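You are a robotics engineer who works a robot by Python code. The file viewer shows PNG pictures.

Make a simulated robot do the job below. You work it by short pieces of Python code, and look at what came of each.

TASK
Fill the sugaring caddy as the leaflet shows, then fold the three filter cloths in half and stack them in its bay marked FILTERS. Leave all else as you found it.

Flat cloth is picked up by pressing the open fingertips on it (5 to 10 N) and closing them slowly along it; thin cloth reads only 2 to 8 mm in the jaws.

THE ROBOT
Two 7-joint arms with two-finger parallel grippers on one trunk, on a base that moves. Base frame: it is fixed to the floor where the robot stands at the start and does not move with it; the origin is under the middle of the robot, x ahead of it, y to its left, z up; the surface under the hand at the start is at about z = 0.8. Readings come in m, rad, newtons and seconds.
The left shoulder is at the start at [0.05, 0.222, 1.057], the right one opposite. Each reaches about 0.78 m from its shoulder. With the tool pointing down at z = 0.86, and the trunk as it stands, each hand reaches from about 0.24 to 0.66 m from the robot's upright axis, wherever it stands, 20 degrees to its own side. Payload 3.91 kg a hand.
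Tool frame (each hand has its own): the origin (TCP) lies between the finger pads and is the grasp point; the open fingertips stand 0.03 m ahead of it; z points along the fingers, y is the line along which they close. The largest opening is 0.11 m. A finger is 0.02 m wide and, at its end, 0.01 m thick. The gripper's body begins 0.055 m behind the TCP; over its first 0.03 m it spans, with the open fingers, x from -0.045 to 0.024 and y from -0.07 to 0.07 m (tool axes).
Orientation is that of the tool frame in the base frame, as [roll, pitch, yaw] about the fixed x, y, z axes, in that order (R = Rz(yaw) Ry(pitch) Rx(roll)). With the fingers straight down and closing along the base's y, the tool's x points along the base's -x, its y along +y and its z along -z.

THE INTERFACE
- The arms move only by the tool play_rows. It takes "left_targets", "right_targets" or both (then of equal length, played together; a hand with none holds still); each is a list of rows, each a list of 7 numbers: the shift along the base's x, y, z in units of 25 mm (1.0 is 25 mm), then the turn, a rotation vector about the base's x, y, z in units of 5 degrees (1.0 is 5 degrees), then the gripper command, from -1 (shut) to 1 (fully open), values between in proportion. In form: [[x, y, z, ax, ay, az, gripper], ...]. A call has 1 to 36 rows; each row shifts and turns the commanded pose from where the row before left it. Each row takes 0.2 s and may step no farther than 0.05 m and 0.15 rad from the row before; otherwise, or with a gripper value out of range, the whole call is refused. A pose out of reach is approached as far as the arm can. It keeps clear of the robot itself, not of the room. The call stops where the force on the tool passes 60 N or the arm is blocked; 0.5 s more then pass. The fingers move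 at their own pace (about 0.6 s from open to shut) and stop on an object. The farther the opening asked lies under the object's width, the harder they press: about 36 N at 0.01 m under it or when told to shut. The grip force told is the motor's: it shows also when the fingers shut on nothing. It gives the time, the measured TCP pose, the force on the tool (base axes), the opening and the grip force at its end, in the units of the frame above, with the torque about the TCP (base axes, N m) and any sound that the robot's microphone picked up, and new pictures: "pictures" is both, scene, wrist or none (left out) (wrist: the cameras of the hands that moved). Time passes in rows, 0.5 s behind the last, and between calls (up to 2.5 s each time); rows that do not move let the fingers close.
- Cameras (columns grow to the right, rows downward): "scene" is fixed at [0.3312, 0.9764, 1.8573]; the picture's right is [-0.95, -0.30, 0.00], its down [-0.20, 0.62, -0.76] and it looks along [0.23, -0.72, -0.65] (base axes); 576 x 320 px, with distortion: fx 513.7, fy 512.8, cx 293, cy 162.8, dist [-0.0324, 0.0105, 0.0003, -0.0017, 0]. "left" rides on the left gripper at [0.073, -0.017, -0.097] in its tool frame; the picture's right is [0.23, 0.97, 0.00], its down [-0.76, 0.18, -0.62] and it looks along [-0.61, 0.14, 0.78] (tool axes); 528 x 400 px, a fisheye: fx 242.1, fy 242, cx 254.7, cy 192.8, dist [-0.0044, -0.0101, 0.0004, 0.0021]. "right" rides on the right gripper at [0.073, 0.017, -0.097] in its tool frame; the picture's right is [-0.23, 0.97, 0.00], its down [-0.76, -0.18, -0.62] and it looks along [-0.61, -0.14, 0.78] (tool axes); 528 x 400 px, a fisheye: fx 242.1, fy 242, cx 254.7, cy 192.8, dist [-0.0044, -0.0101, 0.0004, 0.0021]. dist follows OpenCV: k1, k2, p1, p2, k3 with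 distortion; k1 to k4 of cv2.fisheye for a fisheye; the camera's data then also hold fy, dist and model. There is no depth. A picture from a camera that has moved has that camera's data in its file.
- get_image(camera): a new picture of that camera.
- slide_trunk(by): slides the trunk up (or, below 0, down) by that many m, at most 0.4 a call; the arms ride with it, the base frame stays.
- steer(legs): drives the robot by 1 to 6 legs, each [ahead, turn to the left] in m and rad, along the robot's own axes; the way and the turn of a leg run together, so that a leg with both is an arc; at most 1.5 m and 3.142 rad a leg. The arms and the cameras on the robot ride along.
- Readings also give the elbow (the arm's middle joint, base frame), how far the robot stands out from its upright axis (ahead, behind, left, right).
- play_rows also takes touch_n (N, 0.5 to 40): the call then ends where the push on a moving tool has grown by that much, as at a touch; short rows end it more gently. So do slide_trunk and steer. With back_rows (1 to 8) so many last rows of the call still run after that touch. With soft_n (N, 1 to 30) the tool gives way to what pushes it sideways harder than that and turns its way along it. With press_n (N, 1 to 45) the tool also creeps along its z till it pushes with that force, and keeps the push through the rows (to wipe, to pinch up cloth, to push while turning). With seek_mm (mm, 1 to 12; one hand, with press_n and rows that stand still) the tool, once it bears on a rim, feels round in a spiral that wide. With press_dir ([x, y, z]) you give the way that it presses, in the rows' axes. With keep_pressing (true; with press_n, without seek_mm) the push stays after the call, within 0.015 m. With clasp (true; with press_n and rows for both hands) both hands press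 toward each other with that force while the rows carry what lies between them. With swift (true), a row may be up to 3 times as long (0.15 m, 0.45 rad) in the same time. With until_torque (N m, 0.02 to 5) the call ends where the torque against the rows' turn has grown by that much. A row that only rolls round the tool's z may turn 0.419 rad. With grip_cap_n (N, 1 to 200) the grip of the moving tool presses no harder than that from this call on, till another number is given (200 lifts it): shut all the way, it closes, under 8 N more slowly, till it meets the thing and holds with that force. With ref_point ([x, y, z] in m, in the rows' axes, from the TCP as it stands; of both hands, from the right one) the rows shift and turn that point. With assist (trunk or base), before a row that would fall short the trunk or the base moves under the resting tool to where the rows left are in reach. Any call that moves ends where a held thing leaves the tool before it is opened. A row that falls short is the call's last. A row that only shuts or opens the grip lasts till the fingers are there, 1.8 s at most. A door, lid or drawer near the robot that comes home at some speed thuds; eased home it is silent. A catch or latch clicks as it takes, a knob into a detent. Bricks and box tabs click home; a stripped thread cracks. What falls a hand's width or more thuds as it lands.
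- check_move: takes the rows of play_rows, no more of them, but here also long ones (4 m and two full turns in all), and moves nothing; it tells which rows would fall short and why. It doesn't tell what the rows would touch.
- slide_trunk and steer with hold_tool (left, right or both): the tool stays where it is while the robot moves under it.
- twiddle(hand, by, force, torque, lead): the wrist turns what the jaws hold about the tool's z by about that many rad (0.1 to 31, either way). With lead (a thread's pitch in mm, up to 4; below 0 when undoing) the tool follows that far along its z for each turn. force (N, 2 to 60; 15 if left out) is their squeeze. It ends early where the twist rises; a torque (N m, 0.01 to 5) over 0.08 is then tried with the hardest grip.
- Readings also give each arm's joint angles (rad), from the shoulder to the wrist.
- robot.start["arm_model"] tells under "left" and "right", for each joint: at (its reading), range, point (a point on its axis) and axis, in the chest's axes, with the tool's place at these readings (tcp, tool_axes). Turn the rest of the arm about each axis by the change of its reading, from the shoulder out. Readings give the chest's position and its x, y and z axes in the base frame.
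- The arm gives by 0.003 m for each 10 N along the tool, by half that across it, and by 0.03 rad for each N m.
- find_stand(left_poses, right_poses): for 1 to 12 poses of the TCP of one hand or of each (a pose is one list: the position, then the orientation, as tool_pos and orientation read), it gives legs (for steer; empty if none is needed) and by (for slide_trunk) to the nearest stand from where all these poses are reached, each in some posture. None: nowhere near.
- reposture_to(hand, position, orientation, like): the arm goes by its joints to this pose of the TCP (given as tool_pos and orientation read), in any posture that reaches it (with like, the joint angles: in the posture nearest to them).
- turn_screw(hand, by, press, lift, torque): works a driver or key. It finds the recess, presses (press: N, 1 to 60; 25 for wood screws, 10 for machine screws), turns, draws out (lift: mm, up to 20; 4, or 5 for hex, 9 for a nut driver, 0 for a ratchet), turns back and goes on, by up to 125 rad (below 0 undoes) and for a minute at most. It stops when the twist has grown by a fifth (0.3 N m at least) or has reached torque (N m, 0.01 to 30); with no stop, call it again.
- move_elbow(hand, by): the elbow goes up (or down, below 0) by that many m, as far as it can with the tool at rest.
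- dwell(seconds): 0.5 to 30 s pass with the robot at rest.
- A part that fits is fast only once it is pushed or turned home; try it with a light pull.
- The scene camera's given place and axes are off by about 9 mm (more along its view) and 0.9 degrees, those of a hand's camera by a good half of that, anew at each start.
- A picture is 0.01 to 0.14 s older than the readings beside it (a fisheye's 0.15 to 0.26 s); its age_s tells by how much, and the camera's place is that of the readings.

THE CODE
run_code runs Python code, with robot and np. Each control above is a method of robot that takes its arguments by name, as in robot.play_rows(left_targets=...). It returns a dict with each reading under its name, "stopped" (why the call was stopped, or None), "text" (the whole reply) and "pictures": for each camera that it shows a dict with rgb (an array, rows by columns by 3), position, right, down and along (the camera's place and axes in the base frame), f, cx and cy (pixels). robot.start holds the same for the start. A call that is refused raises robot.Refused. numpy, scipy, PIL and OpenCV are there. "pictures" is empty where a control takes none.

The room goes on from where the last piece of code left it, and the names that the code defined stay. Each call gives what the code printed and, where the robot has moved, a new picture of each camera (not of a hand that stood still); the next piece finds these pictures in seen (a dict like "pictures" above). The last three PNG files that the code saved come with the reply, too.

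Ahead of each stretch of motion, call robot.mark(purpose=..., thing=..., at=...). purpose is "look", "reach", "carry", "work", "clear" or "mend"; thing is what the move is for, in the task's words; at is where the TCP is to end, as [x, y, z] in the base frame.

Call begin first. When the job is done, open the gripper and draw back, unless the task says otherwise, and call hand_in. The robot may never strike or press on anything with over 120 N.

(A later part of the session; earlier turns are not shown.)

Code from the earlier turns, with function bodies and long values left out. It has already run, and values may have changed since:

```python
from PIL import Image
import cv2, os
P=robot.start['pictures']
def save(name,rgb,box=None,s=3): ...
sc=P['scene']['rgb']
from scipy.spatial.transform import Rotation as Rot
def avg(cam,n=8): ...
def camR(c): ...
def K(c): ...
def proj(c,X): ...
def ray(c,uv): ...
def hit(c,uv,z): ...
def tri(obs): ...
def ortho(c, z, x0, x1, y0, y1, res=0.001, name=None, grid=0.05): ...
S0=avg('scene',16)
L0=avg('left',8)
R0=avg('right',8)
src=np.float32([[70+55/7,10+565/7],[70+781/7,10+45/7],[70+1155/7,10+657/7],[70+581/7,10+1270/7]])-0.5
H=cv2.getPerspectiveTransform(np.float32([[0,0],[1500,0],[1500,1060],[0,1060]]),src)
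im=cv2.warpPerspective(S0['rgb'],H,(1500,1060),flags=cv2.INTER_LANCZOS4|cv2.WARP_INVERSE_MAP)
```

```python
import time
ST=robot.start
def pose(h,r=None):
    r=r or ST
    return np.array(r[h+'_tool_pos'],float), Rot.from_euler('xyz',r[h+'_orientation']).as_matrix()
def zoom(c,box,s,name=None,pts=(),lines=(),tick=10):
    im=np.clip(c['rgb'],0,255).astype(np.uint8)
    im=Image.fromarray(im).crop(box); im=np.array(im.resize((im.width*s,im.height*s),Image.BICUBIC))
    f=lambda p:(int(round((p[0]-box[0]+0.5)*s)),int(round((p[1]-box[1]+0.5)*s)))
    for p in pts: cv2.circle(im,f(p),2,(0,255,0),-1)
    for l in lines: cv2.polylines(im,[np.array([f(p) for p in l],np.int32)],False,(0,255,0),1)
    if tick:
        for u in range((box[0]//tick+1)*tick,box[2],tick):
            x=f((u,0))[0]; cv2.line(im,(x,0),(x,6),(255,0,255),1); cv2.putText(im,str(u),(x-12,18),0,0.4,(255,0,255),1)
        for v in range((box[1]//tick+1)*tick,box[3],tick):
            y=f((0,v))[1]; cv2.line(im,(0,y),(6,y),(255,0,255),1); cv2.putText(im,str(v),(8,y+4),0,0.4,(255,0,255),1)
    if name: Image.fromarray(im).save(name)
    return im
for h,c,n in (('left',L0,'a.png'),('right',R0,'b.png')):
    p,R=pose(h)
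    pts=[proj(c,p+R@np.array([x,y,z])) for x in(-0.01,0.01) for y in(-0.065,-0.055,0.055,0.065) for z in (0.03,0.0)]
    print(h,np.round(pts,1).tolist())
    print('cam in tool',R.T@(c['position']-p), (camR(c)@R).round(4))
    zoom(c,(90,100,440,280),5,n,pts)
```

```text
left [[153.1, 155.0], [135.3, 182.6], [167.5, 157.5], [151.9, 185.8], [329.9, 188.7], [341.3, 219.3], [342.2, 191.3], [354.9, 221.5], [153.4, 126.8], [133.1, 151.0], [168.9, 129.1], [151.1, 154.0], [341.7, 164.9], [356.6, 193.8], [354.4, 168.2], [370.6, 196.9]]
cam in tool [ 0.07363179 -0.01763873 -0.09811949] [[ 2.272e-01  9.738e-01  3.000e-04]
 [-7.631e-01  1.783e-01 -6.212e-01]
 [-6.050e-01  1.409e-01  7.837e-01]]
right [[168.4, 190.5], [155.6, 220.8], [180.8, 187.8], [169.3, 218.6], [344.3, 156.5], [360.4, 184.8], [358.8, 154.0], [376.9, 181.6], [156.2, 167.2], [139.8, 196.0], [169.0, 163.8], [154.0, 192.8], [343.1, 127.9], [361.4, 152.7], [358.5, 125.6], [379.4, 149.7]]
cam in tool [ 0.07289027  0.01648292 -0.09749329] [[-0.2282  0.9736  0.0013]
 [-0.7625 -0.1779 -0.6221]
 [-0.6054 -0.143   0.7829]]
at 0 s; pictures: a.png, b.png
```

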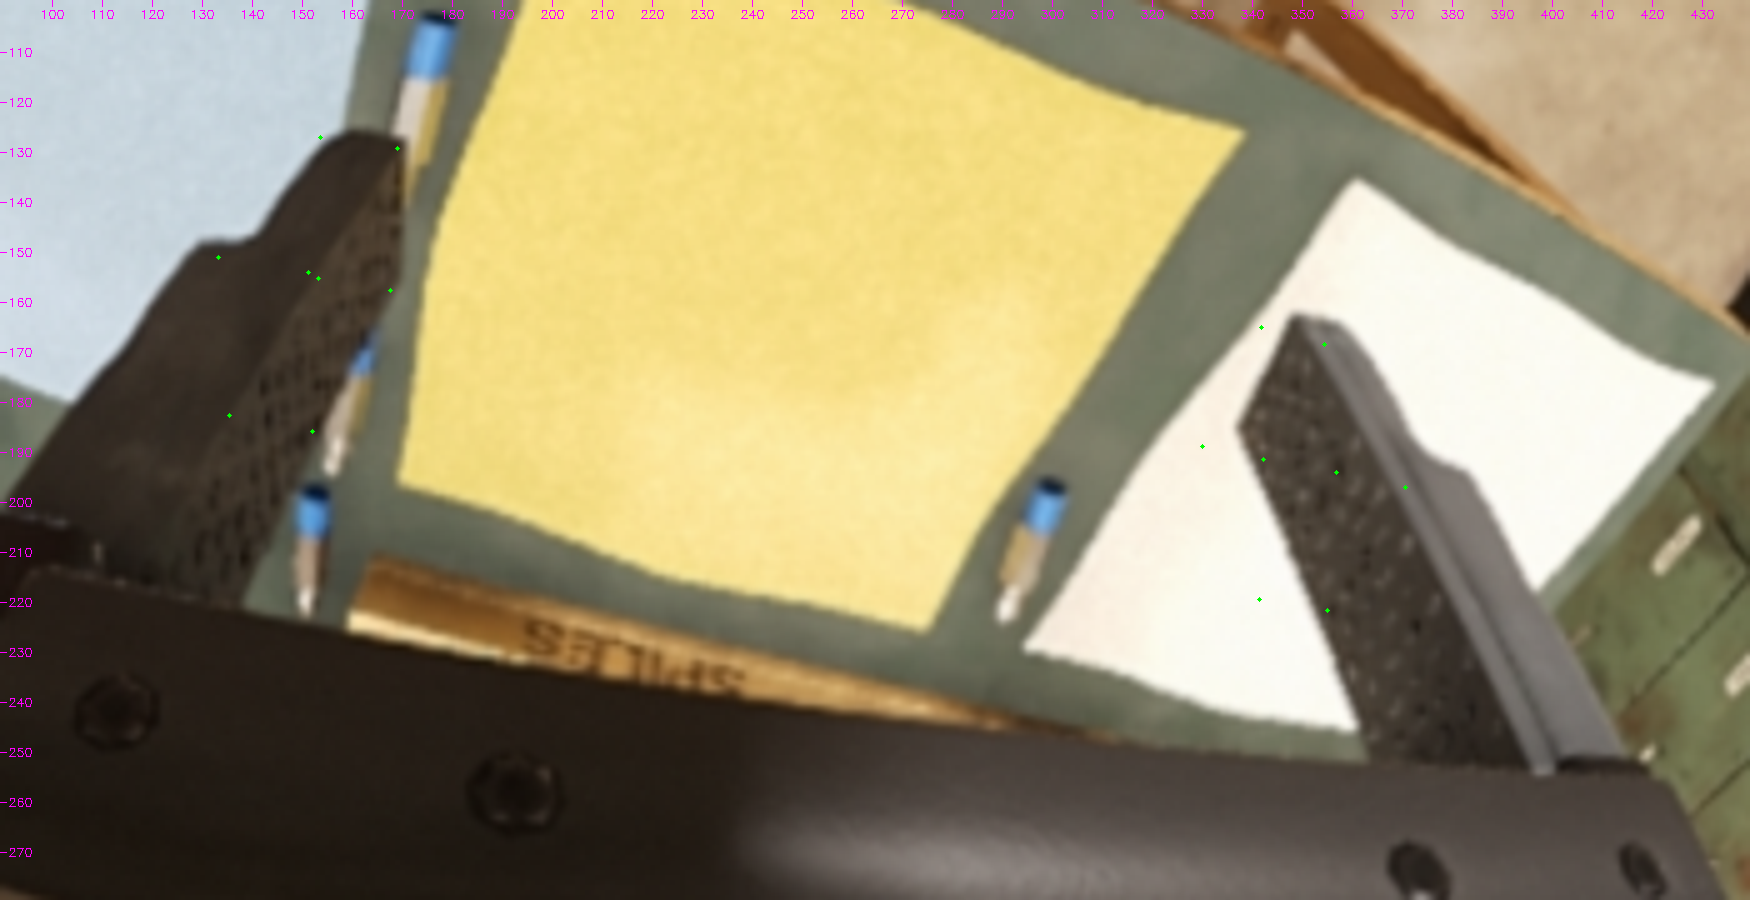

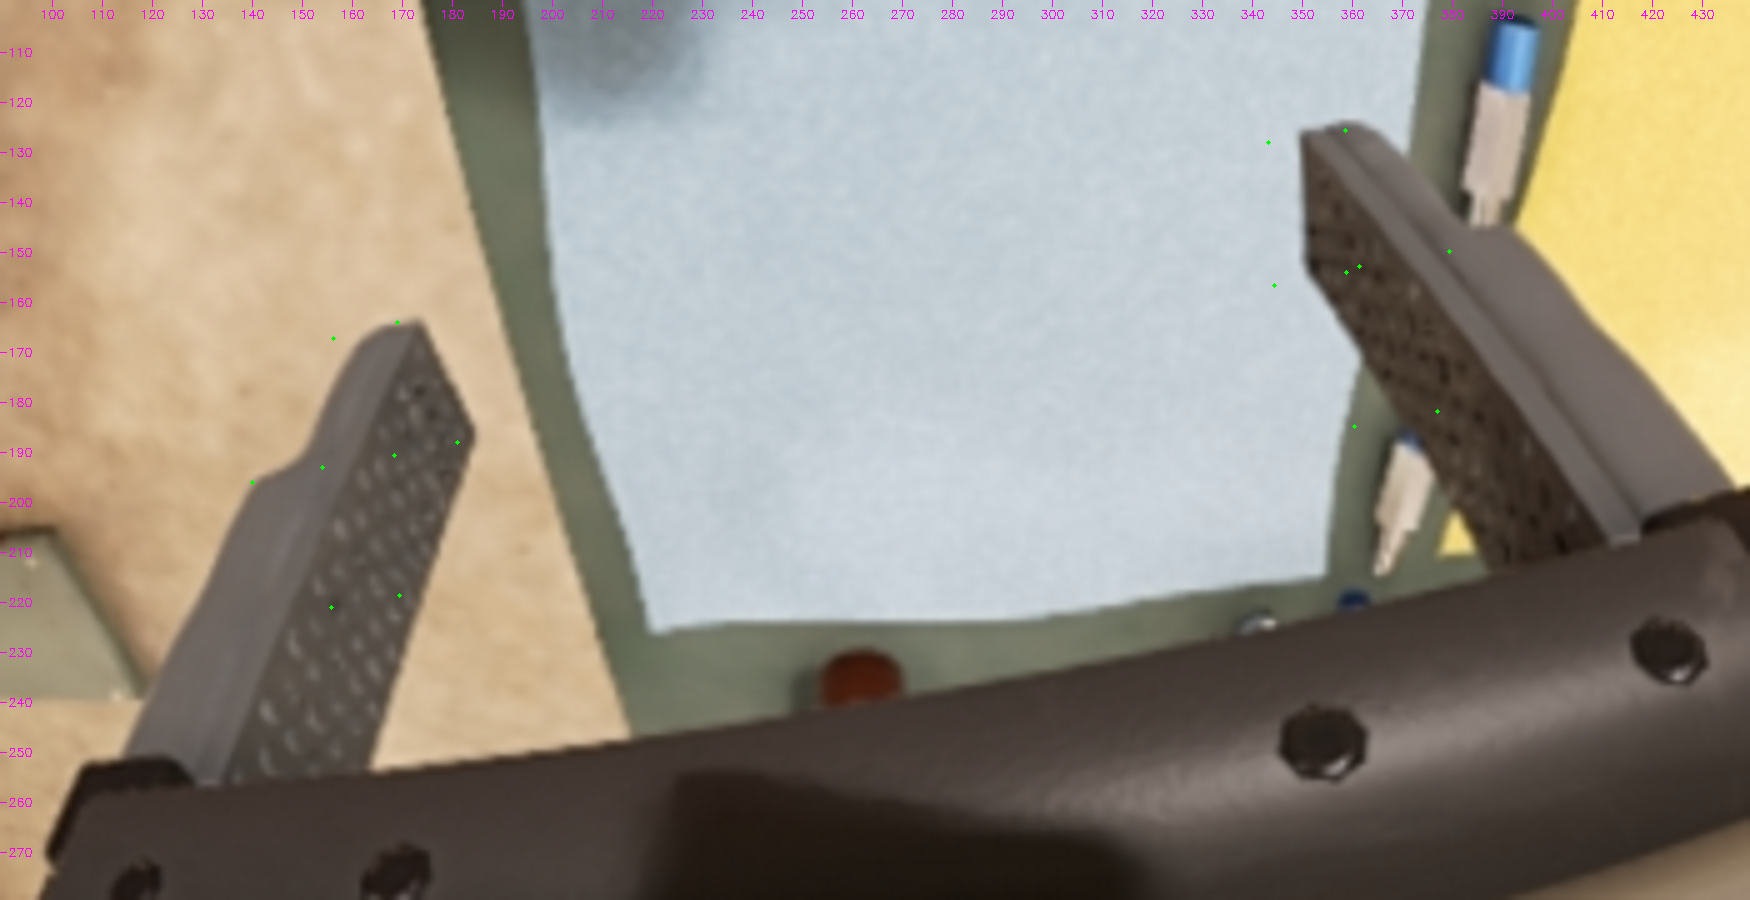

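```python
from scipy.optimize import least_squares
def o2uv(c,col,row,x1=0.85,y1=0.55,res=0.0007,z=0.8):
    return proj(c,np.array([x1-row*res,y1-col*res,z]))
def orth(M):
    u,s,vt=np.linalg.svd(M); return u@vt
MOUNT={'left':(np.array([0.0732,-0.017,-0.0975]),orth(np.array([[0.2279,0.9737,0],[-0.7625,0.1785,-0.6219],[-0.6055,0.1417,0.7831]]))),
       'right':(np.array([0.0732,0.017,-0.0975]),orth(np.array([[-0.2279,0.9737,0],[-0.7625,-0.1785,-0.6219],[-0.6055,-0.1417,0.7831]])))}
def corr(c,d):
    q=dict(c); R=orth(camR(c)); q['position']=np.array(c['position'])+R.T@d[:3]
    R2=Rot.from_rotvec(d[3:6]).as_matrix()@R
    q['right'],q['down'],q['along']=R2; return q
def toolcam(h):
    q=dict(L0); q['position']=MOUNT[h][0]; q['right'],q['down'],q['along']=MOUNT[h][1]; return q
S0['cam']='scene';L0['cam']='left';R0['cam']='right'
OBS=[] # (cam, name, uv, sigma)
for c,d in ((S0,dict(yFL=(625,260),yFR=(993,312),yNR=(933,704),yNL=(567,651),wFR=(555,256),wNR=(499,645),bFL=(1064,316),bFR=(1437,367),bNL=(1003,707))),
            (L0,dict(yFL=(604,277),yFR=(959,325),yNR=(899,711),yNL=(543,661),wFR=(534,274),wNR=(474,656),wNL=(124,610),bFR=(1394,371),bNR=(1332,765),bNL=(970,713),tNR=(1366,804))),
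            (R0,dict(yFL=(609,280),yFR=(958,327),yNR=(897,709),yNL=(549,657),bFL=(1025,331),bFR=(1383,376),bNR=(1320,764),bNL=(966,713),wFR=(542,278),wFL=(193,228),tNR=(1356,803)))):
    for k,v in d.items(): OBS.append((c,k,o2uv(c,*v),0.6))
FING=[('left',(1,-1),0.055,(170.6,127.2)),('left',(-1,-1),0.055,(169.8,154.5)),('left',(1,1),0.055,(348,162.2)),('left',(-1,1),0.055,(337,185)),
      ('right',(1,-1),0.055,(173.4,163.2)),('right',(-1,-1),0.055,(184.6,186.6)),('right',(1,1),0.055,(349.6,125.6)),('right',(-1,1),0.055,(350.6,152.2))]
ZG={}  # name -> group
for c,k,uv,s in OBS: ZG[k]='table' if k[0]=='t' else 'cloth'
ZPRI={'table':(0.8,0.01),'cloth':(0.802,0.01)}
CAL={k:np.zeros(6) for k in('scene','left','right')}; PT={}; ZV={}
EXTRA=[]
def BA(verbose=True):
    global CAL,PT,ZV,FP
    names=sorted({o[1] for o in OBS}); groups=sorted(ZPRI)
    X0=[]
    for n in names:
        os_=[o for o in OBS if o[1]==n]
        if n in PT: X0.append(PT[n])
        elif n in ZG: X0.append(hit(os_[0][0],os_[0][2],ZPRI[ZG[n]][0]))
        else: X0.append(tri([(o[0],o[2]) for o in os_])[0])
    x0=np.r_[CAL['scene'],CAL['left'],CAL['right'],[0.01,0.03,0],[ZV.get(g,ZPRI[g][0]) for g in groups],np.ravel(X0)]
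    def un(x):
        return dict(scene=x[:6],left=x[6:12],right=x[12:18]),x[18:21],dict(zip(groups,x[21:21+len(groups)])),dict(zip(names,x[21+len(groups):].reshape(-1,3)))
    def f(x):
        cal,fp,zv,pt=un(x); r=[]; cc={}
        for c,n,uv,s in OBS:
            if id(c) not in cc: cc[id(c)]=corr(c,cal[c['cam']])
            r+=list((proj(cc[id(c)],pt[n])-uv)/s)
        tc={h:corr(toolcam(h),cal[h]) for h in('left','right')}
        for h,(sx,sy),w,uv in FING:
            r+=list((proj(tc[h],np.array([sx*fp[0],sy*(w+fp[2]),fp[1]]))-uv)/0.6)
        r+=[(fp[0]-0.01)/0.001,(fp[1]-0.03)/0.001,fp[2]/0.0005]
        r+=list(cal['scene']/np.array([.005,.005,.009,.01,.01,.01]))
        for h in('left','right'): r+=list(cal[h]/np.array([.003,.003,.005,.006,.006,.006]))
        for n in names:
            if n in ZG: r.append((pt[n][2]-zv[ZG[n]])/0.0005)
        for g in groups: r.append((zv[g]-ZPRI[g][0])/ZPRI[g][1])
        r.append((zv['cloth']-zv['table']-0.0015)/0.001)
        for e in EXTRA: r+=list(e(cal,pt,zv))
        return np.array(r)
    s=least_squares(f,x0,x_scale=0.01,loss='soft_l1',f_scale=2)
    CAL,FP,ZV,PT=un(s.x)
    if verbose:
        print('cost',s.cost,'n',len(s.fun)); 
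        for k in CAL: print(k,(CAL[k][:3]*1000).round(1),np.degrees(CAL[k][3:]).round(2))
        print(FP.round(4),{k:round(v,4) for k,v in ZV.items()})
        for i,o in enumerate(OBS):
            e=s.fun[2*i:2*i+2]*o[3]
            if np.abs(e).max()>1.2: print('  res',o[0]['cam'],o[1],e.round(1))
        print('fing',(s.fun[2*len(OBS):2*len(OBS)+2*len(FING)]*0.6).round(1))
def C(c): return corr(c,CAL[c['cam']])
BA()
for k,v in PT.items(): print(k,v.round(4))
print(tri([(C(S0),(445,295)),(C(L0),(307,8))]))
save('a.png',S0['rgb'],(240,70,350,185),12)
save('b.png',L0['rgb'],(0,0,528,260),3)
```

```text
cost 11.949448817767802 n 115
scene [1.  1.  5.4] [ 0.55  0.1  -0.45]
left [-4.3 -0.2  3.2] [ 0.51 -0.13 -0.66]
right [-5.   1.5  2. ] [ 0.07 -0.19 -0.56]
[0.0094 0.0298 0.0001] {'cloth': np.float64(0.7985), 'table': np.float64(0.797)}
fing [ 0.1 -0.2 -0.3 -0.   0.2  0.1 -0.2  0.1  0.  -0.   0.  -0.6 -0.   0.2
 -0.1  0.4]
bFL [ 0.6243 -0.1712  0.7985]
bFR [ 0.5887 -0.4232  0.7986]
bNL [ 0.3546 -0.1284  0.7986]
bNR [ 0.3168 -0.3772  0.7986]
tNR [ 0.2894 -0.4026  0.797 ]
wFL [0.7069 0.4278 0.7985]
wFR [0.6685 0.1757 0.7984]
wNL [0.4341 0.4686 0.7985]
wNR [0.3988 0.2182 0.7987]
yFL [0.6657 0.1266 0.7984]
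yFR [ 0.6275 -0.1236  0.7985]
yNL [0.3952 0.17   0.7985]
yNR [ 0.3572 -0.0794  0.7986]
(array([0.19094691, 0.0792988 , 0.66495805]), [array([-1.9, -0.3]), array([ 0.6, -2.1])])
at 0 s; pictures: a.png, b.png
```

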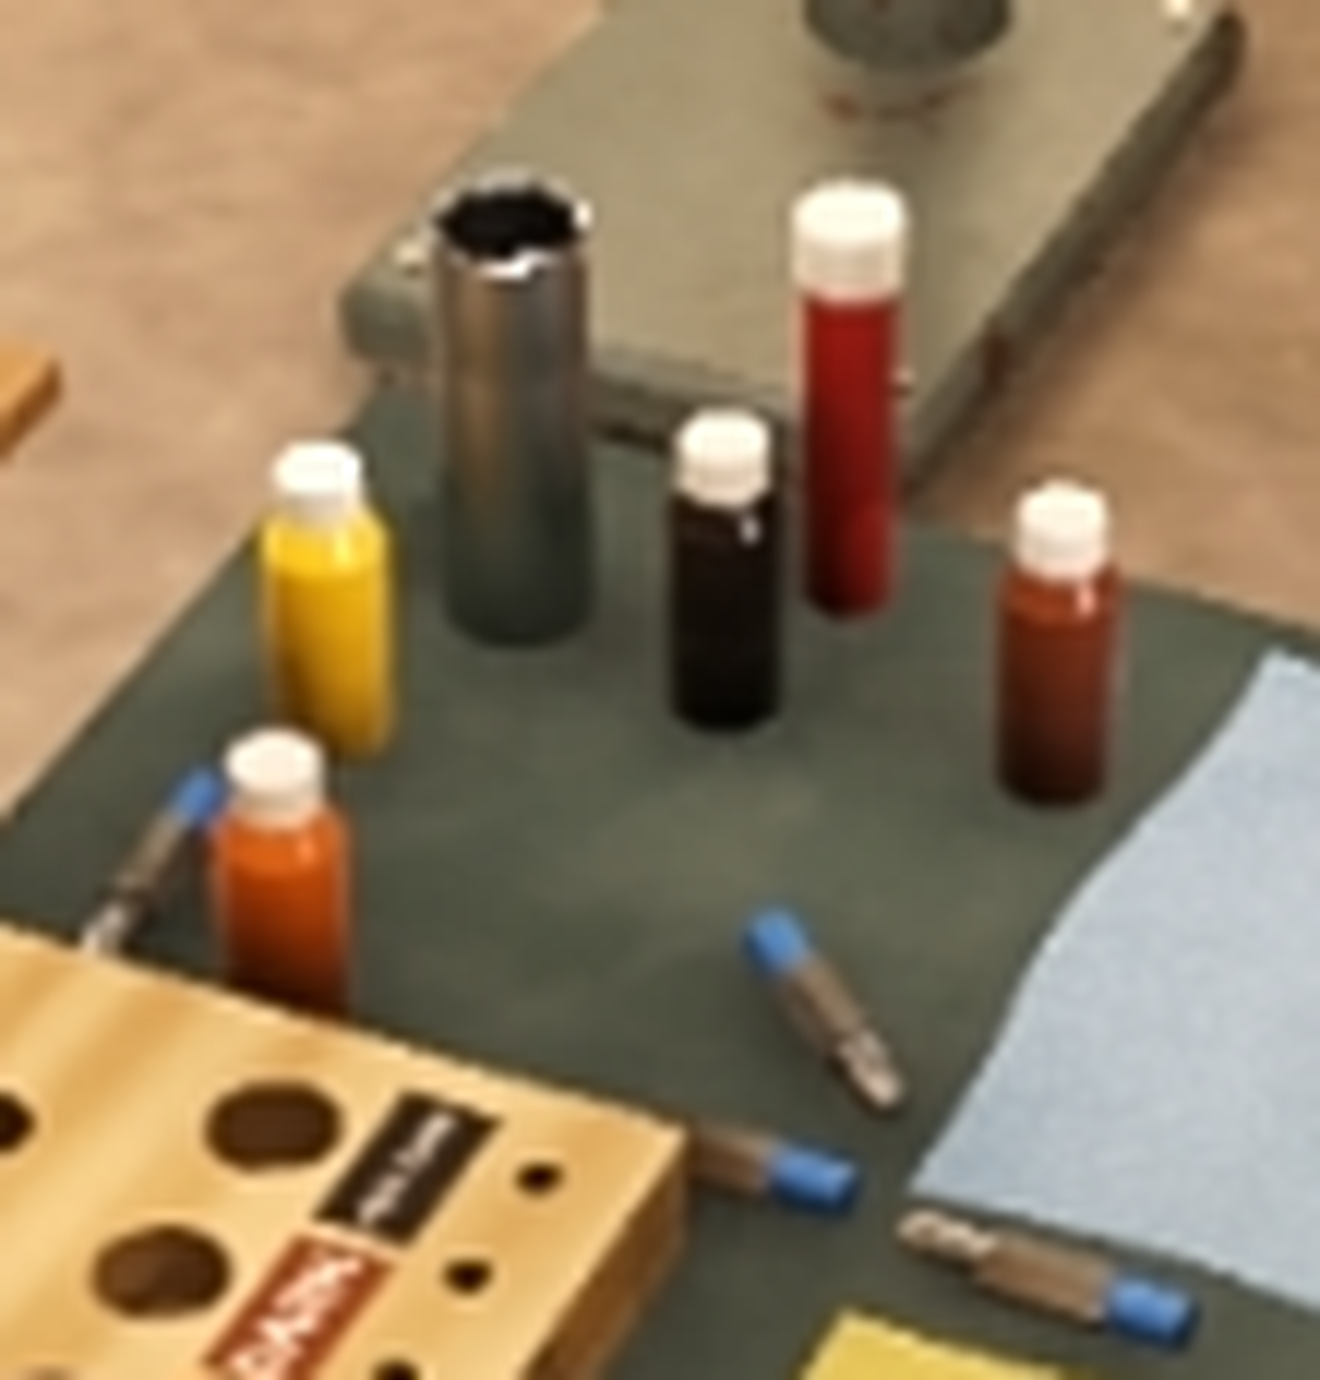

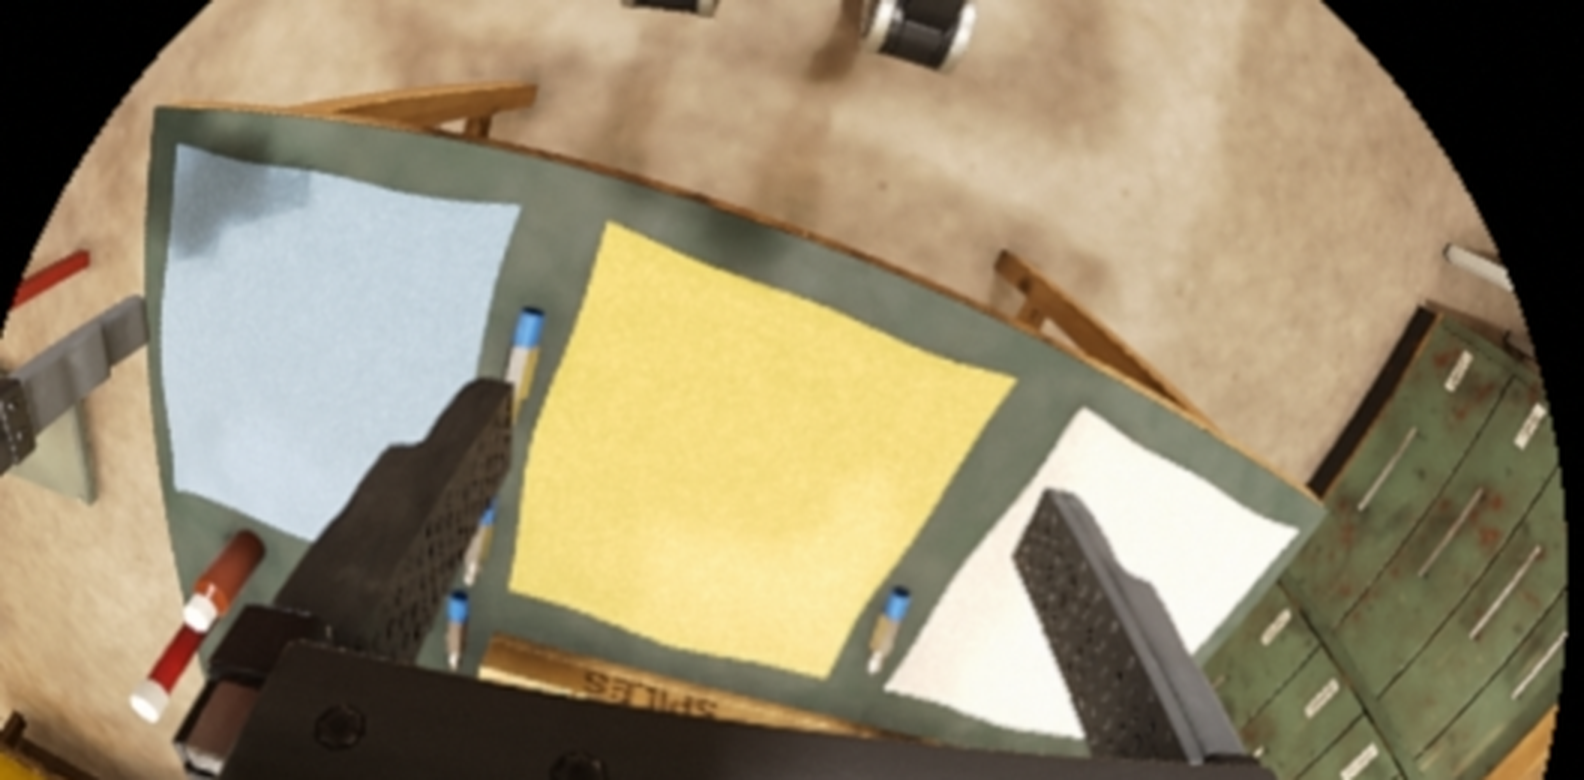

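```python
cS=C(S0)
f12=lambda X,Y:(240+X/12-0.5,70+Y/12-0.5)
OBJ={}
for n,top,bot,r in (('cup',(511,222),(520,648),0.021),('tube',(851,212),(848,620),0.013),('gold',(318,466),(335,762),0.016),('vdark',(723,435),(726,730),0.016),('dark',(1062,508),(1052,808),0.016)):
    b=hit(cS,f12(*bot),ZV['table']); d=b-cS['position']; d[2]=0; d/=np.linalg.norm(d); b=b+d*r
    rr=ray(cS,f12(*top)); t=((b-cS['position'])[:2]@rr[:2])/(rr[:2]@rr[:2]); T=cS['position']+t*rr
    print(n,b.round(4),T.round(4),'mm/px',t/513*1000); OBJ[n]=T
print('amber',hit(cS,f12(275,758),0.897))
print('tube top',tri([(cS,f12(851,212)),(C(L0),(149/3-.5,706/3-.5))]))
print('dark top',tri([(cS,f12(1062,508)),(C(L0),(199/3-.5,613/3-.5))]))
print('caddy NR top',tri([(cS,f12(686,1130)),(C(L0),(159,221.5))]))
print('caddy NR bot',hit(C(L0),(163.5,211),0.797))
ortho(cS,0.84,0.6,1.0,-0.3,0.48,0.0005,'a.png')
ortho(cS,0.805,0.35,0.95,-0.48,0.25,0.0005,'b.png')
save('c.png',S0['rgb'],(90,230,260,320),8)
```

```text
cup [ 0.8008 -0.3856  0.797 ] [ 0.8003 -0.3857  0.9272] mm/px 3.3324584244176503
tube [ 0.7113 -0.4183  0.797 ] [ 0.7125 -0.418   0.9269] mm/px 3.340812331667294
gold [ 0.8326 -0.3151  0.797 ] [ 0.8331 -0.3149  0.8865] mm/px 3.287386869592405
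vdark [ 0.7311 -0.3612  0.797 ] [ 0.732  -0.3609  0.8864] mm/px 3.3044391222617815
dark [ 0.6335 -0.3537  0.797 ] [ 0.6345 -0.3535  0.8872] mm/px 3.2523390028707597
amber [ 0.79494511 -0.17684235  0.897     ]
tube top (array([ 0.71275787, -0.41767845,  0.92406502]), [array([-0.1,  0.8]), array([-0.8,  0.5])])
dark top (array([ 0.63511028, -0.35663565,  0.88113183]), [array([0. , 0.9]), array([-1. ,  0.8])])
caddy NR top (array([ 0.67430478, -0.13762351,  0.83514281]), [array([0., 0.]), array([-0.,  0.])])
caddy NR bot [ 0.67818739 -0.13755946  0.797     ]
at 0 s; pictures: a.png, b.png, c.png
```

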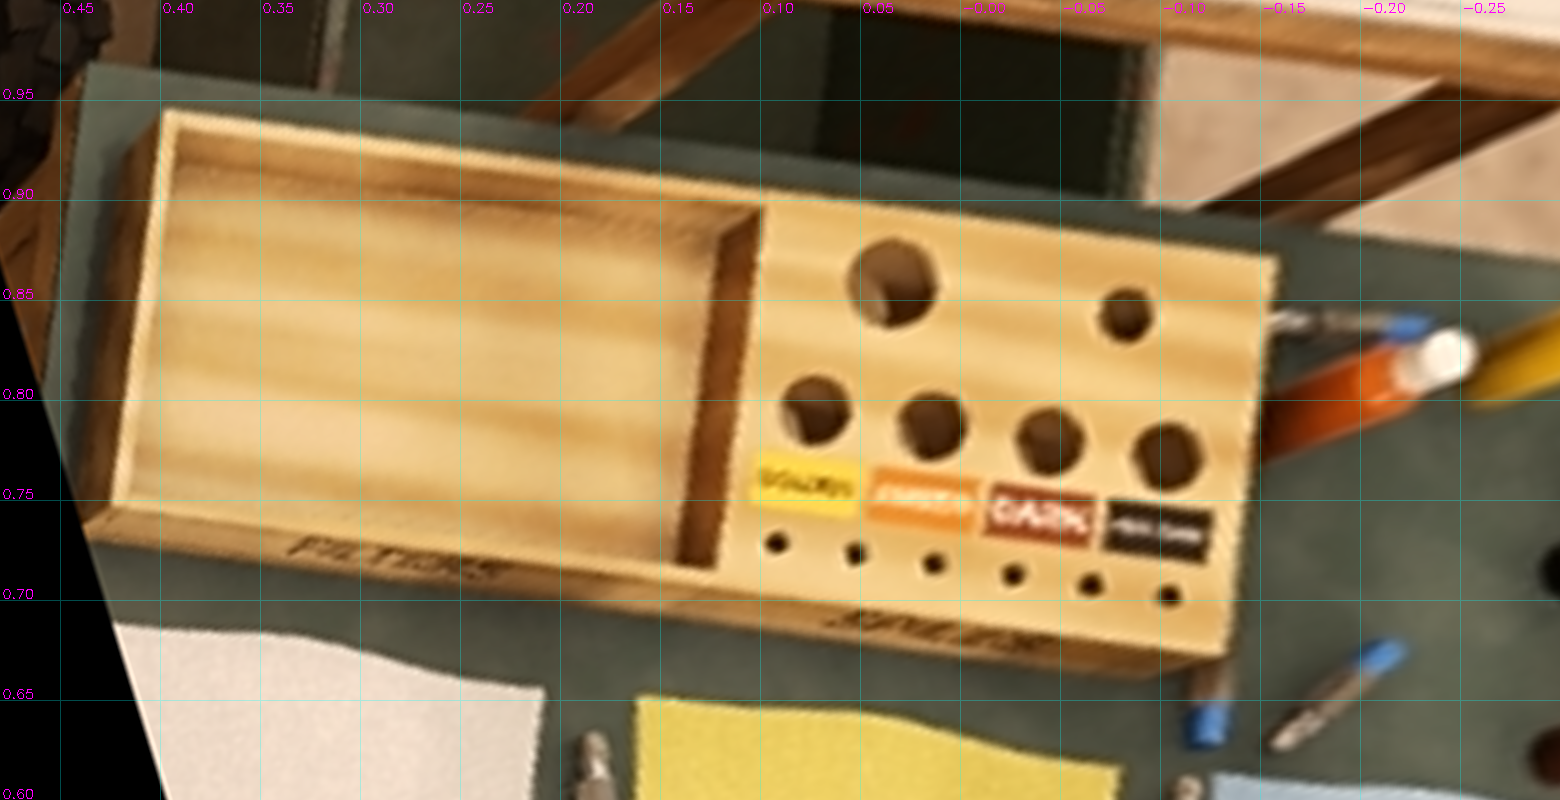

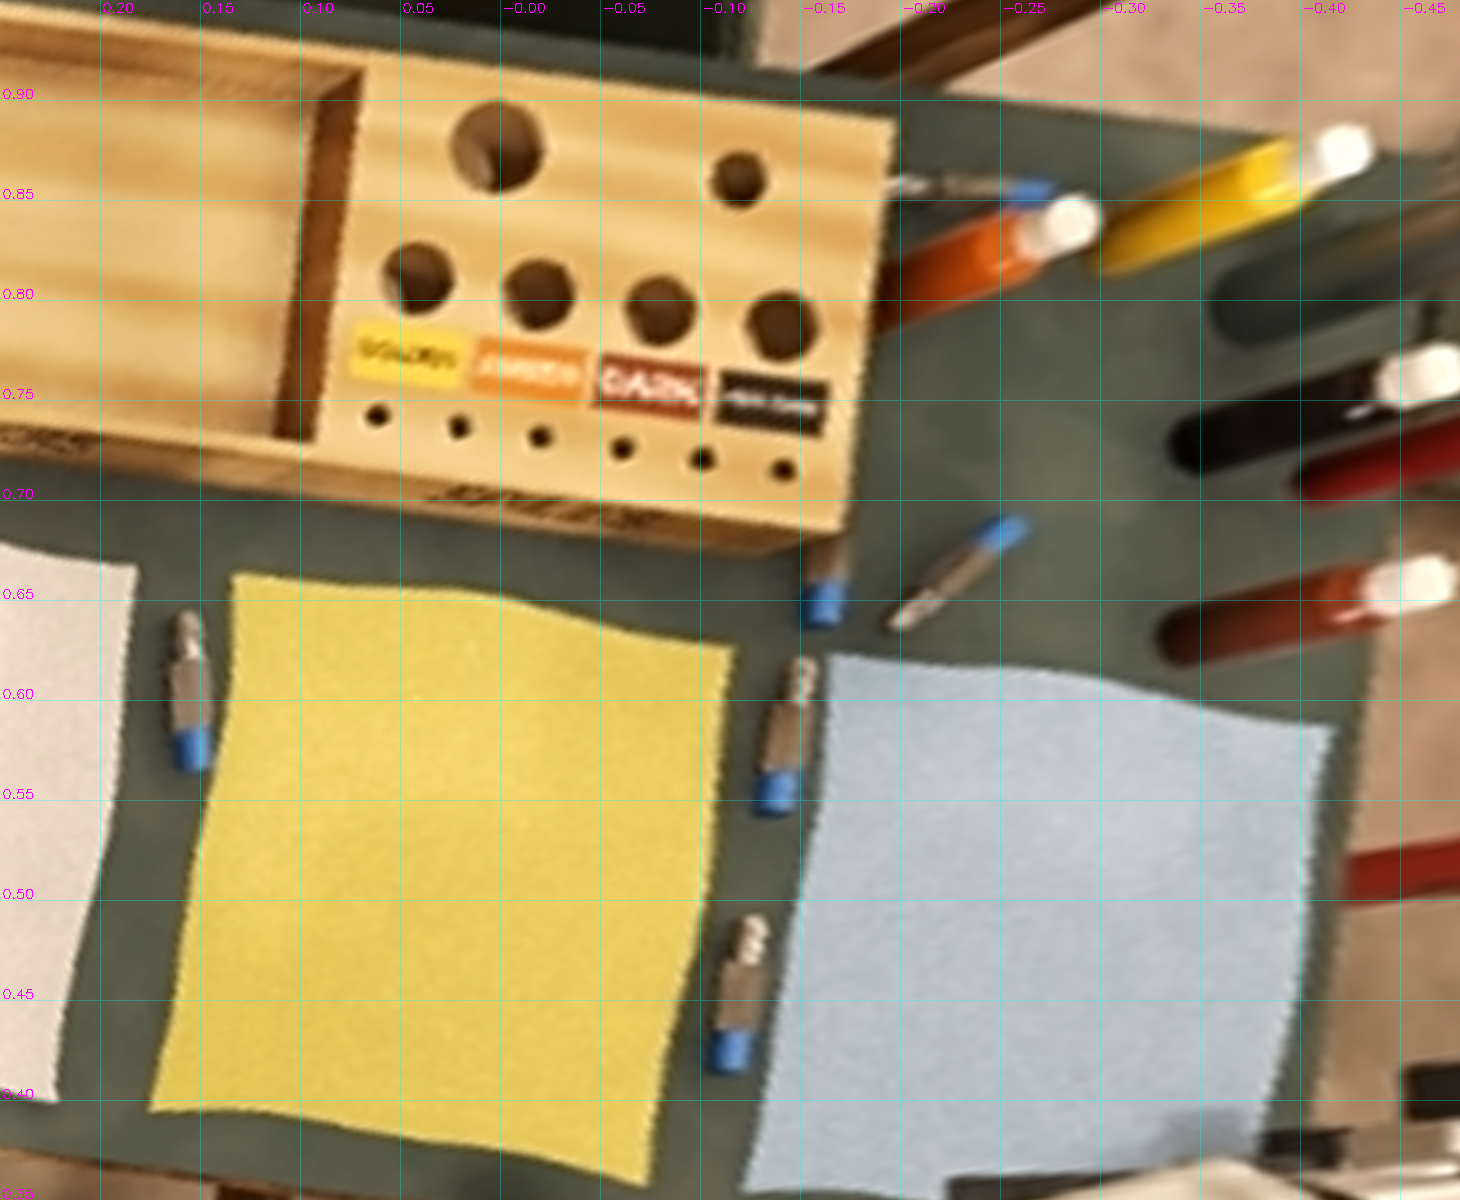

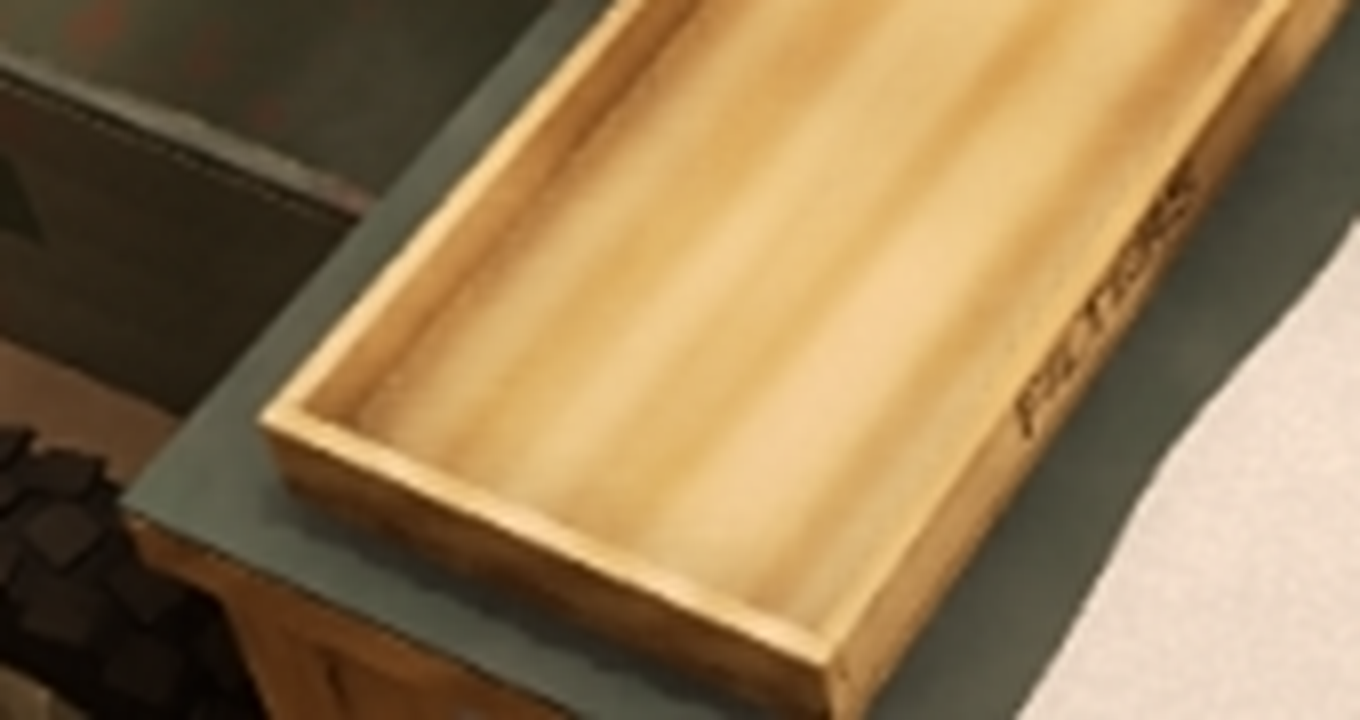

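```python
AM=robot.start['arm_model']
def fk_chest(h,q):
    m=AM[h]; R=np.eye(3); t=np.zeros(3); pts=[]; axs=[]
    for i in range(7):
        a=np.array(m['axis'][i]); a=a/np.linalg.norm(a); p=np.array(m['point'][i])
        pts.append(R@p+t); axs.append(R@a)
        Ri=Rot.from_rotvec(a*(q[i]-m['at'][i])).as_matrix()
        t=R@(p-Ri@p)+t; R=R@Ri
    return R@np.array(m['tcp'])+t, R@orth(np.array(m['tool_axes']).T), np.array(pts), np.array(axs)
def Rz(a): return Rot.from_euler('z',a,degrees=True).as_matrix()
def Ry(a): return Rot.from_euler('y',a,degrees=True).as_matrix()
def Rx(a): return Rot.from_euler('x',a,degrees=True).as_matrix()
RD=np.diag([-1.,1,-1])
def TR(az,tilt,roll=0):
    # fingers point down, leaned by tilt toward azimuth az; roll about the fingers (0: camera behind/below, 180: camera ahead/on top)
    return Rz(az)@Ry(-tilt)@RD@Rz(roll)
def eul(R): return Rot.from_matrix(R).as_euler('xyz').tolist()
def P6(p,R): return list(map(float,p))+eul(R)
for px in [(445,295),(470,272),(490,262),(510,270),(520,290),(512,175),(500,290)]:
    r=ray(cS,px); 
    print(px,[(cS['position']+r*(y-cS['position'][1])/r[1]).round(3).tolist() for y in (0.11,0.0)])
for poses in ([P6([0.862,0.028,0.93],TR(0,0))],[P6([0.862,0.028,0.93],TR(20,45))],[P6([0.862,0.028,0.93],TR(20,45)),P6([0.833,-0.315,0.88],TR(0,45)),P6([0.8,-0.386,0.92],TR(-10,45))],[P6([0.862,0.028,0.93],TR(20,0)),P6([0.833,-0.315,0.88],TR(0,0)),P6([0.8,-0.386,0.92],TR(-10,0))]):
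    r=robot.find_stand(right_poses=poses); print({k:v for k,v in r.items() if k!='pictures'})
save('a.png',S0['rgb'],(400,200,576,320),8)
```

```text
(445, 295) [[0.191, 0.11, 0.707], [0.173, 0.0, 0.56]]
(470, 272) [[0.152, 0.11, 0.821], [0.129, 0.0, 0.689]]
(490, 262) [[0.116, 0.11, 0.873], [0.089, 0.0, 0.748]]
(510, 270) [[0.067, 0.11, 0.861], [0.034, 0.0, 0.734]]
(520, 290) [[0.027, 0.11, 0.796], [-0.012, -0.0, 0.661]]
(512, 175) [[0.139, 0.11, 1.148], [0.114, 0.0, 1.058]]
(500, 290) [[0.07, 0.11, 0.779], [0.036, 0.0, 0.642]]
{'stopped': None, 'text': 'legs: [[0.0, 0.464], [0.1677, 0.0], [0.0, 0.583]]\nby: 0.0', 'legs': [[0.0, 0.464], [0.1677, 0.0], [0.0, 0.583]], 'by': 0.0}
{'stopped': None, 'text': 'legs: [[0.0, 0.464], [0.1677, 0.0], [0.0, 0.059]]\nby: 0.0', 'legs': [[0.0, 0.464], [0.1677, 0.0], [0.0, 0.059]], 'by': 0.0}
{'stopped': None, 'text': 'legs: [[0.0, 0.464], [0.1677, 0.0], [0.0, 0.059]]\nby: 0.0', 'legs': [[0.0, 0.464], [0.1677, 0.0], [0.0, 0.059]], 'by': 0.0}
{'stopped': None, 'text': 'legs: None\nby: None', 'legs': None, 'by': None}
at 0 s; pictures: scene, a.png
```

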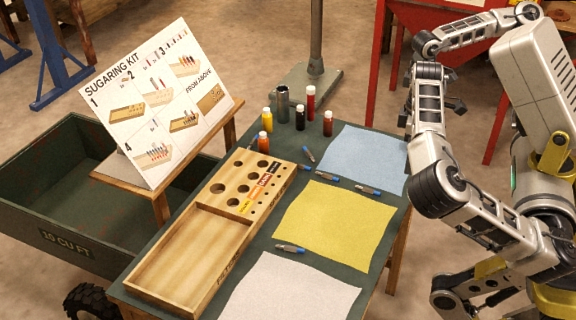

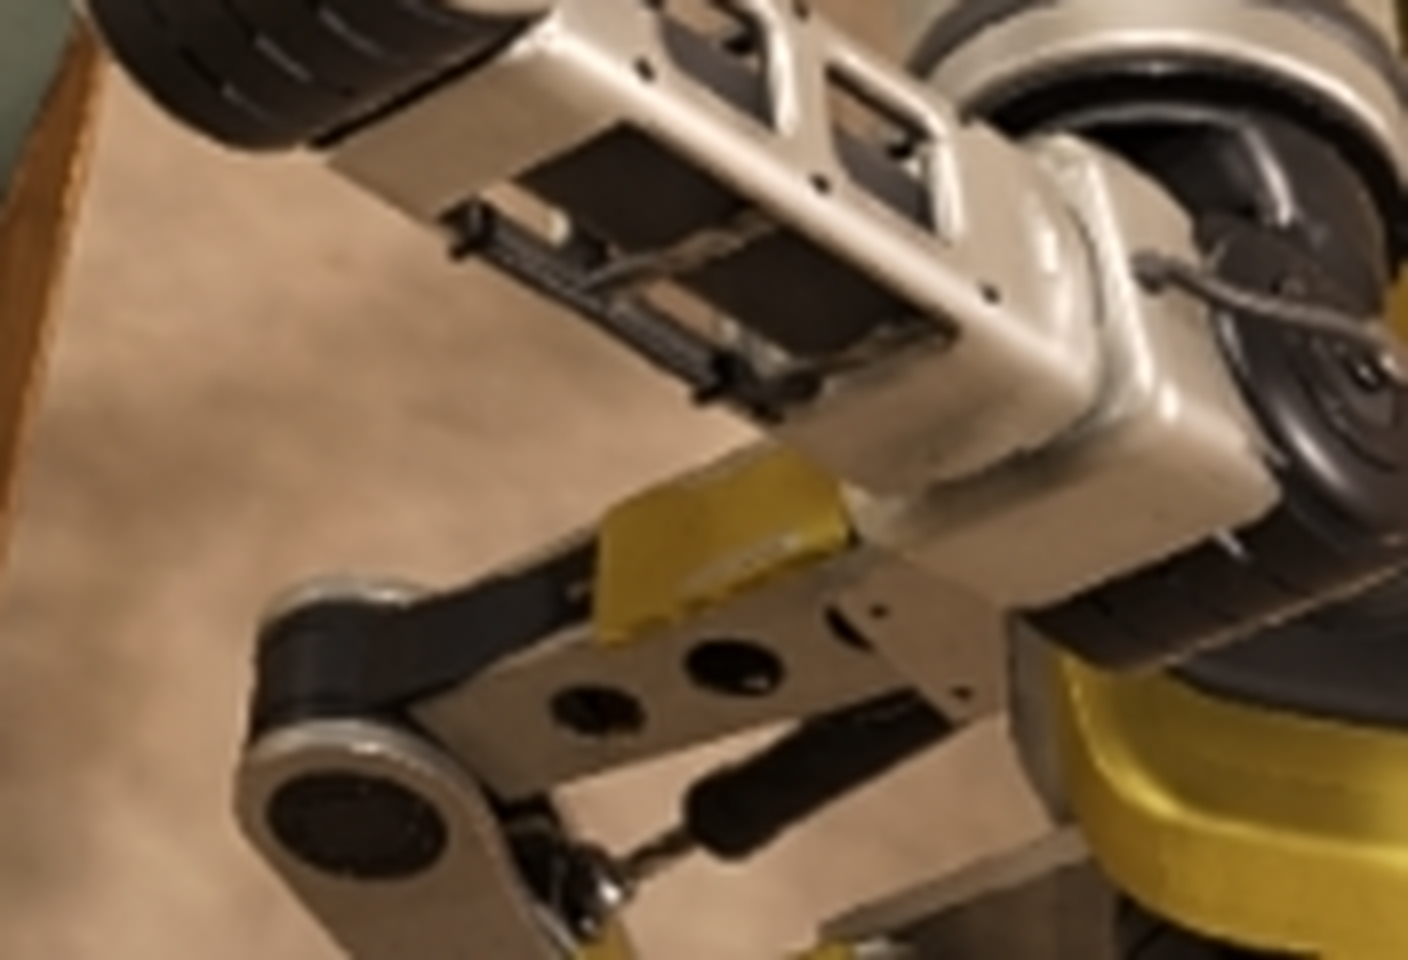

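```python
def stand_of(r):
    if r['legs'] is None: return None
    x,y,h=ST['robot x, y, heading']
    for a,t in r['legs']:
        if abs(t)<1e-9: x+=a*np.cos(h); y+=a*np.sin(h)
        else:
            x+=a/t*(np.sin(h+t)-np.sin(h)); y-=a/t*(np.cos(h+t)-np.cos(h)); h+=t
    return round(x,3),round(y,3),round(np.degrees(h),1),r['by']
for yc in (-0.2,-0.1,0,0.1,0.2):
  for x in (0.68,0.72,0.76,0.80):
    r=robot.find_stand(right_poses=[P6([x,yc-0.222,0.86],TR(0,0))],left_poses=[P6([x,yc+0.222,0.86],TR(0,0))])
    print(yc,x,stand_of(r))
```

```text
-0.2 0.68 (np.float64(0.149), np.float64(-0.075), np.float64(-0.3), 0.0)
-0.2 0.72 (np.float64(0.149), np.float64(-0.075), np.float64(-0.3), 0.0)
-0.2 0.76 None
-0.2 0.8 None
-0.1 0.68 (np.float64(0.149), np.float64(-0.075), np.float64(-0.3), 0.0)
-0.1 0.72 (np.float64(0.149), np.float64(-0.075), np.float64(-0.3), 0.0)
-0.1 0.76 None
-0.1 0.8 None
0 0.68 (np.float64(0.149), np.float64(-0.0), np.float64(-0.3), 0.0)
0 0.72 (np.float64(0.225), np.float64(0.149), np.float64(-15.4), 0.0)
0 0.76 None
0 0.8 None
0.1 0.68 (np.float64(0.225), np.float64(0.149), np.float64(-15.4), 0.0)
0.1 0.72 (np.float64(0.225), np.float64(0.149), np.float64(-15.4), 0.0)
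0.1 0.76 (np.float64(0.225), np.float64(0.149), np.float64(-15.4), 0.0)
0.1 0.8 None
0.2 0.68 (np.float64(0.225), np.float64(0.149), np.float64(-15.4), 0.0)
0.2 0.72 (np.float64(0.225), np.float64(0.149), np.float64(-15.4), 0.0)
0.2 0.76 (np.float64(0.225), np.float64(0.149), np.float64(-15.4), 0.0)
0.2 0.8 None
at 0 s; pictures: scene
```

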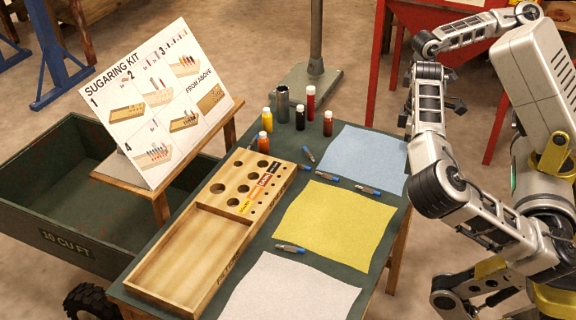

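```python
A_T=np.radians(-7.45)
U=np.array([np.cos(A_T),np.sin(A_T),0]); V=np.array([-np.sin(A_T),np.cos(A_T),0]); O_T=np.array([0.2894,-0.4026,0])+0.45*V
def T(u,v,z=0): return O_T+u*U+v*V+np.array([0,0,z])
def uv(p): p=np.array([p[0],p[1],0])-O_T; return np.array([p@U,p@V])
for k,v in PT.items(): print(k,uv(v).round(3))
for z in (0.55,0.7,1.05,1.15,1.25):
  for x in (0.66,0.72,0.76):
    r=robot.find_stand(right_poses=[P6([x,0.1-0.222,z],TR(0,0))],left_poses=[P6([x,0.1+0.222,z],TR(0,0))])
    s=stand_of(r); print(z,x,None if s is None else (np.round(s,3),uv(s).round(3)))
```

```text
bFL [ 0.302 -0.177]
bFR [ 0.299 -0.432]
bNL [ 0.029 -0.17 ]
bNR [ 0.024 -0.421]
tNR [-0.   -0.45]
wFL [0.306 0.428]
wFR [0.301 0.173]
wNL [0.03  0.433]
wNR [0.028 0.18 ]
yFL [0.304 0.124]
yFR [ 0.299 -0.13 ]
yNL [0.031 0.132]
yNR [ 0.025 -0.121]
0.55 0.66 (array([ 0.149,  0.075, -0.3  , -0.2  ]), array([-0.201,  0.005]))
0.55 0.72 (array([  0.225,   0.149, -15.4  ,  -0.2  ]), array([-0.135,  0.089]))
0.55 0.76 None
0.7 0.66 (array([ 0.149,  0.075, -0.3  , -0.1  ]), array([-0.201,  0.005]))
0.7 0.72 (array([  0.225,   0.149, -15.4  ,  -0.1  ]), array([-0.135,  0.089]))
0.7 0.76 (array([  0.225,   0.149, -15.4  ,  -0.1  ]), array([-0.135,  0.089]))
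1.05 0.66 (array([ 0.149,  0.075, -0.3  ,  0.1  ]), array([-0.201,  0.005]))
1.05 0.72 (array([  0.225,   0.149, -15.4  ,   0.1  ]), array([-0.135,  0.089]))
1.05 0.76 (array([  0.225,   0.149, -15.4  ,   0.1  ]), array([-0.135,  0.089]))
1.15 0.66 (array([  0.225,   0.149, -15.4  ,   0.1  ]), array([-0.135,  0.089]))
1.15 0.72 (array([  0.225,   0.149, -15.4  ,   0.1  ]), array([-0.135,  0.089]))
1.15 0.76 None
1.25 0.66 (array([  0.225,   0.149, -15.4  ,   0.1  ]), array([-0.135,  0.089]))
1.25 0.72 None
1.25 0.76 None
at 0 s; pictures: scene
```

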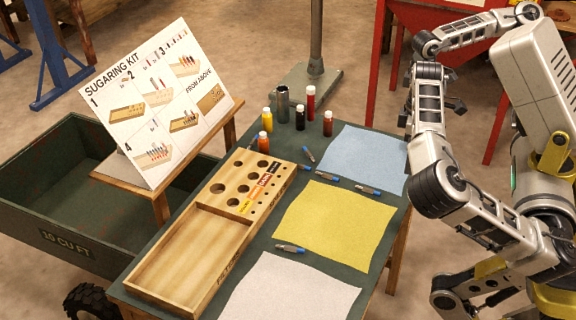

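```python
g=dict(cS); g['rgb']=255*(np.clip(S0['rgb'],0,255)/255)**0.6
lines=[[proj(cS,T(u,0.45,z)) for u in (0.6,0.3)] for z in (0.797,0.77)]+[[proj(cS,T(u,0.42,z)) for u in (0.57,0.3)] for z in (0.72,0.67)]
zoom(g,(95,275,175,320),16,'a.png',lines=lines)
zoom(g,(360,170,430,310),8,'b.png')
g=dict(L0); g['rgb']=255*(np.clip(L0['rgb'],0,255)/255)**0.7
zoom(g,(190,0,450,180),6,'c.png')
```

```text
at 0 s; pictures: a.png, b.png, c.png
```

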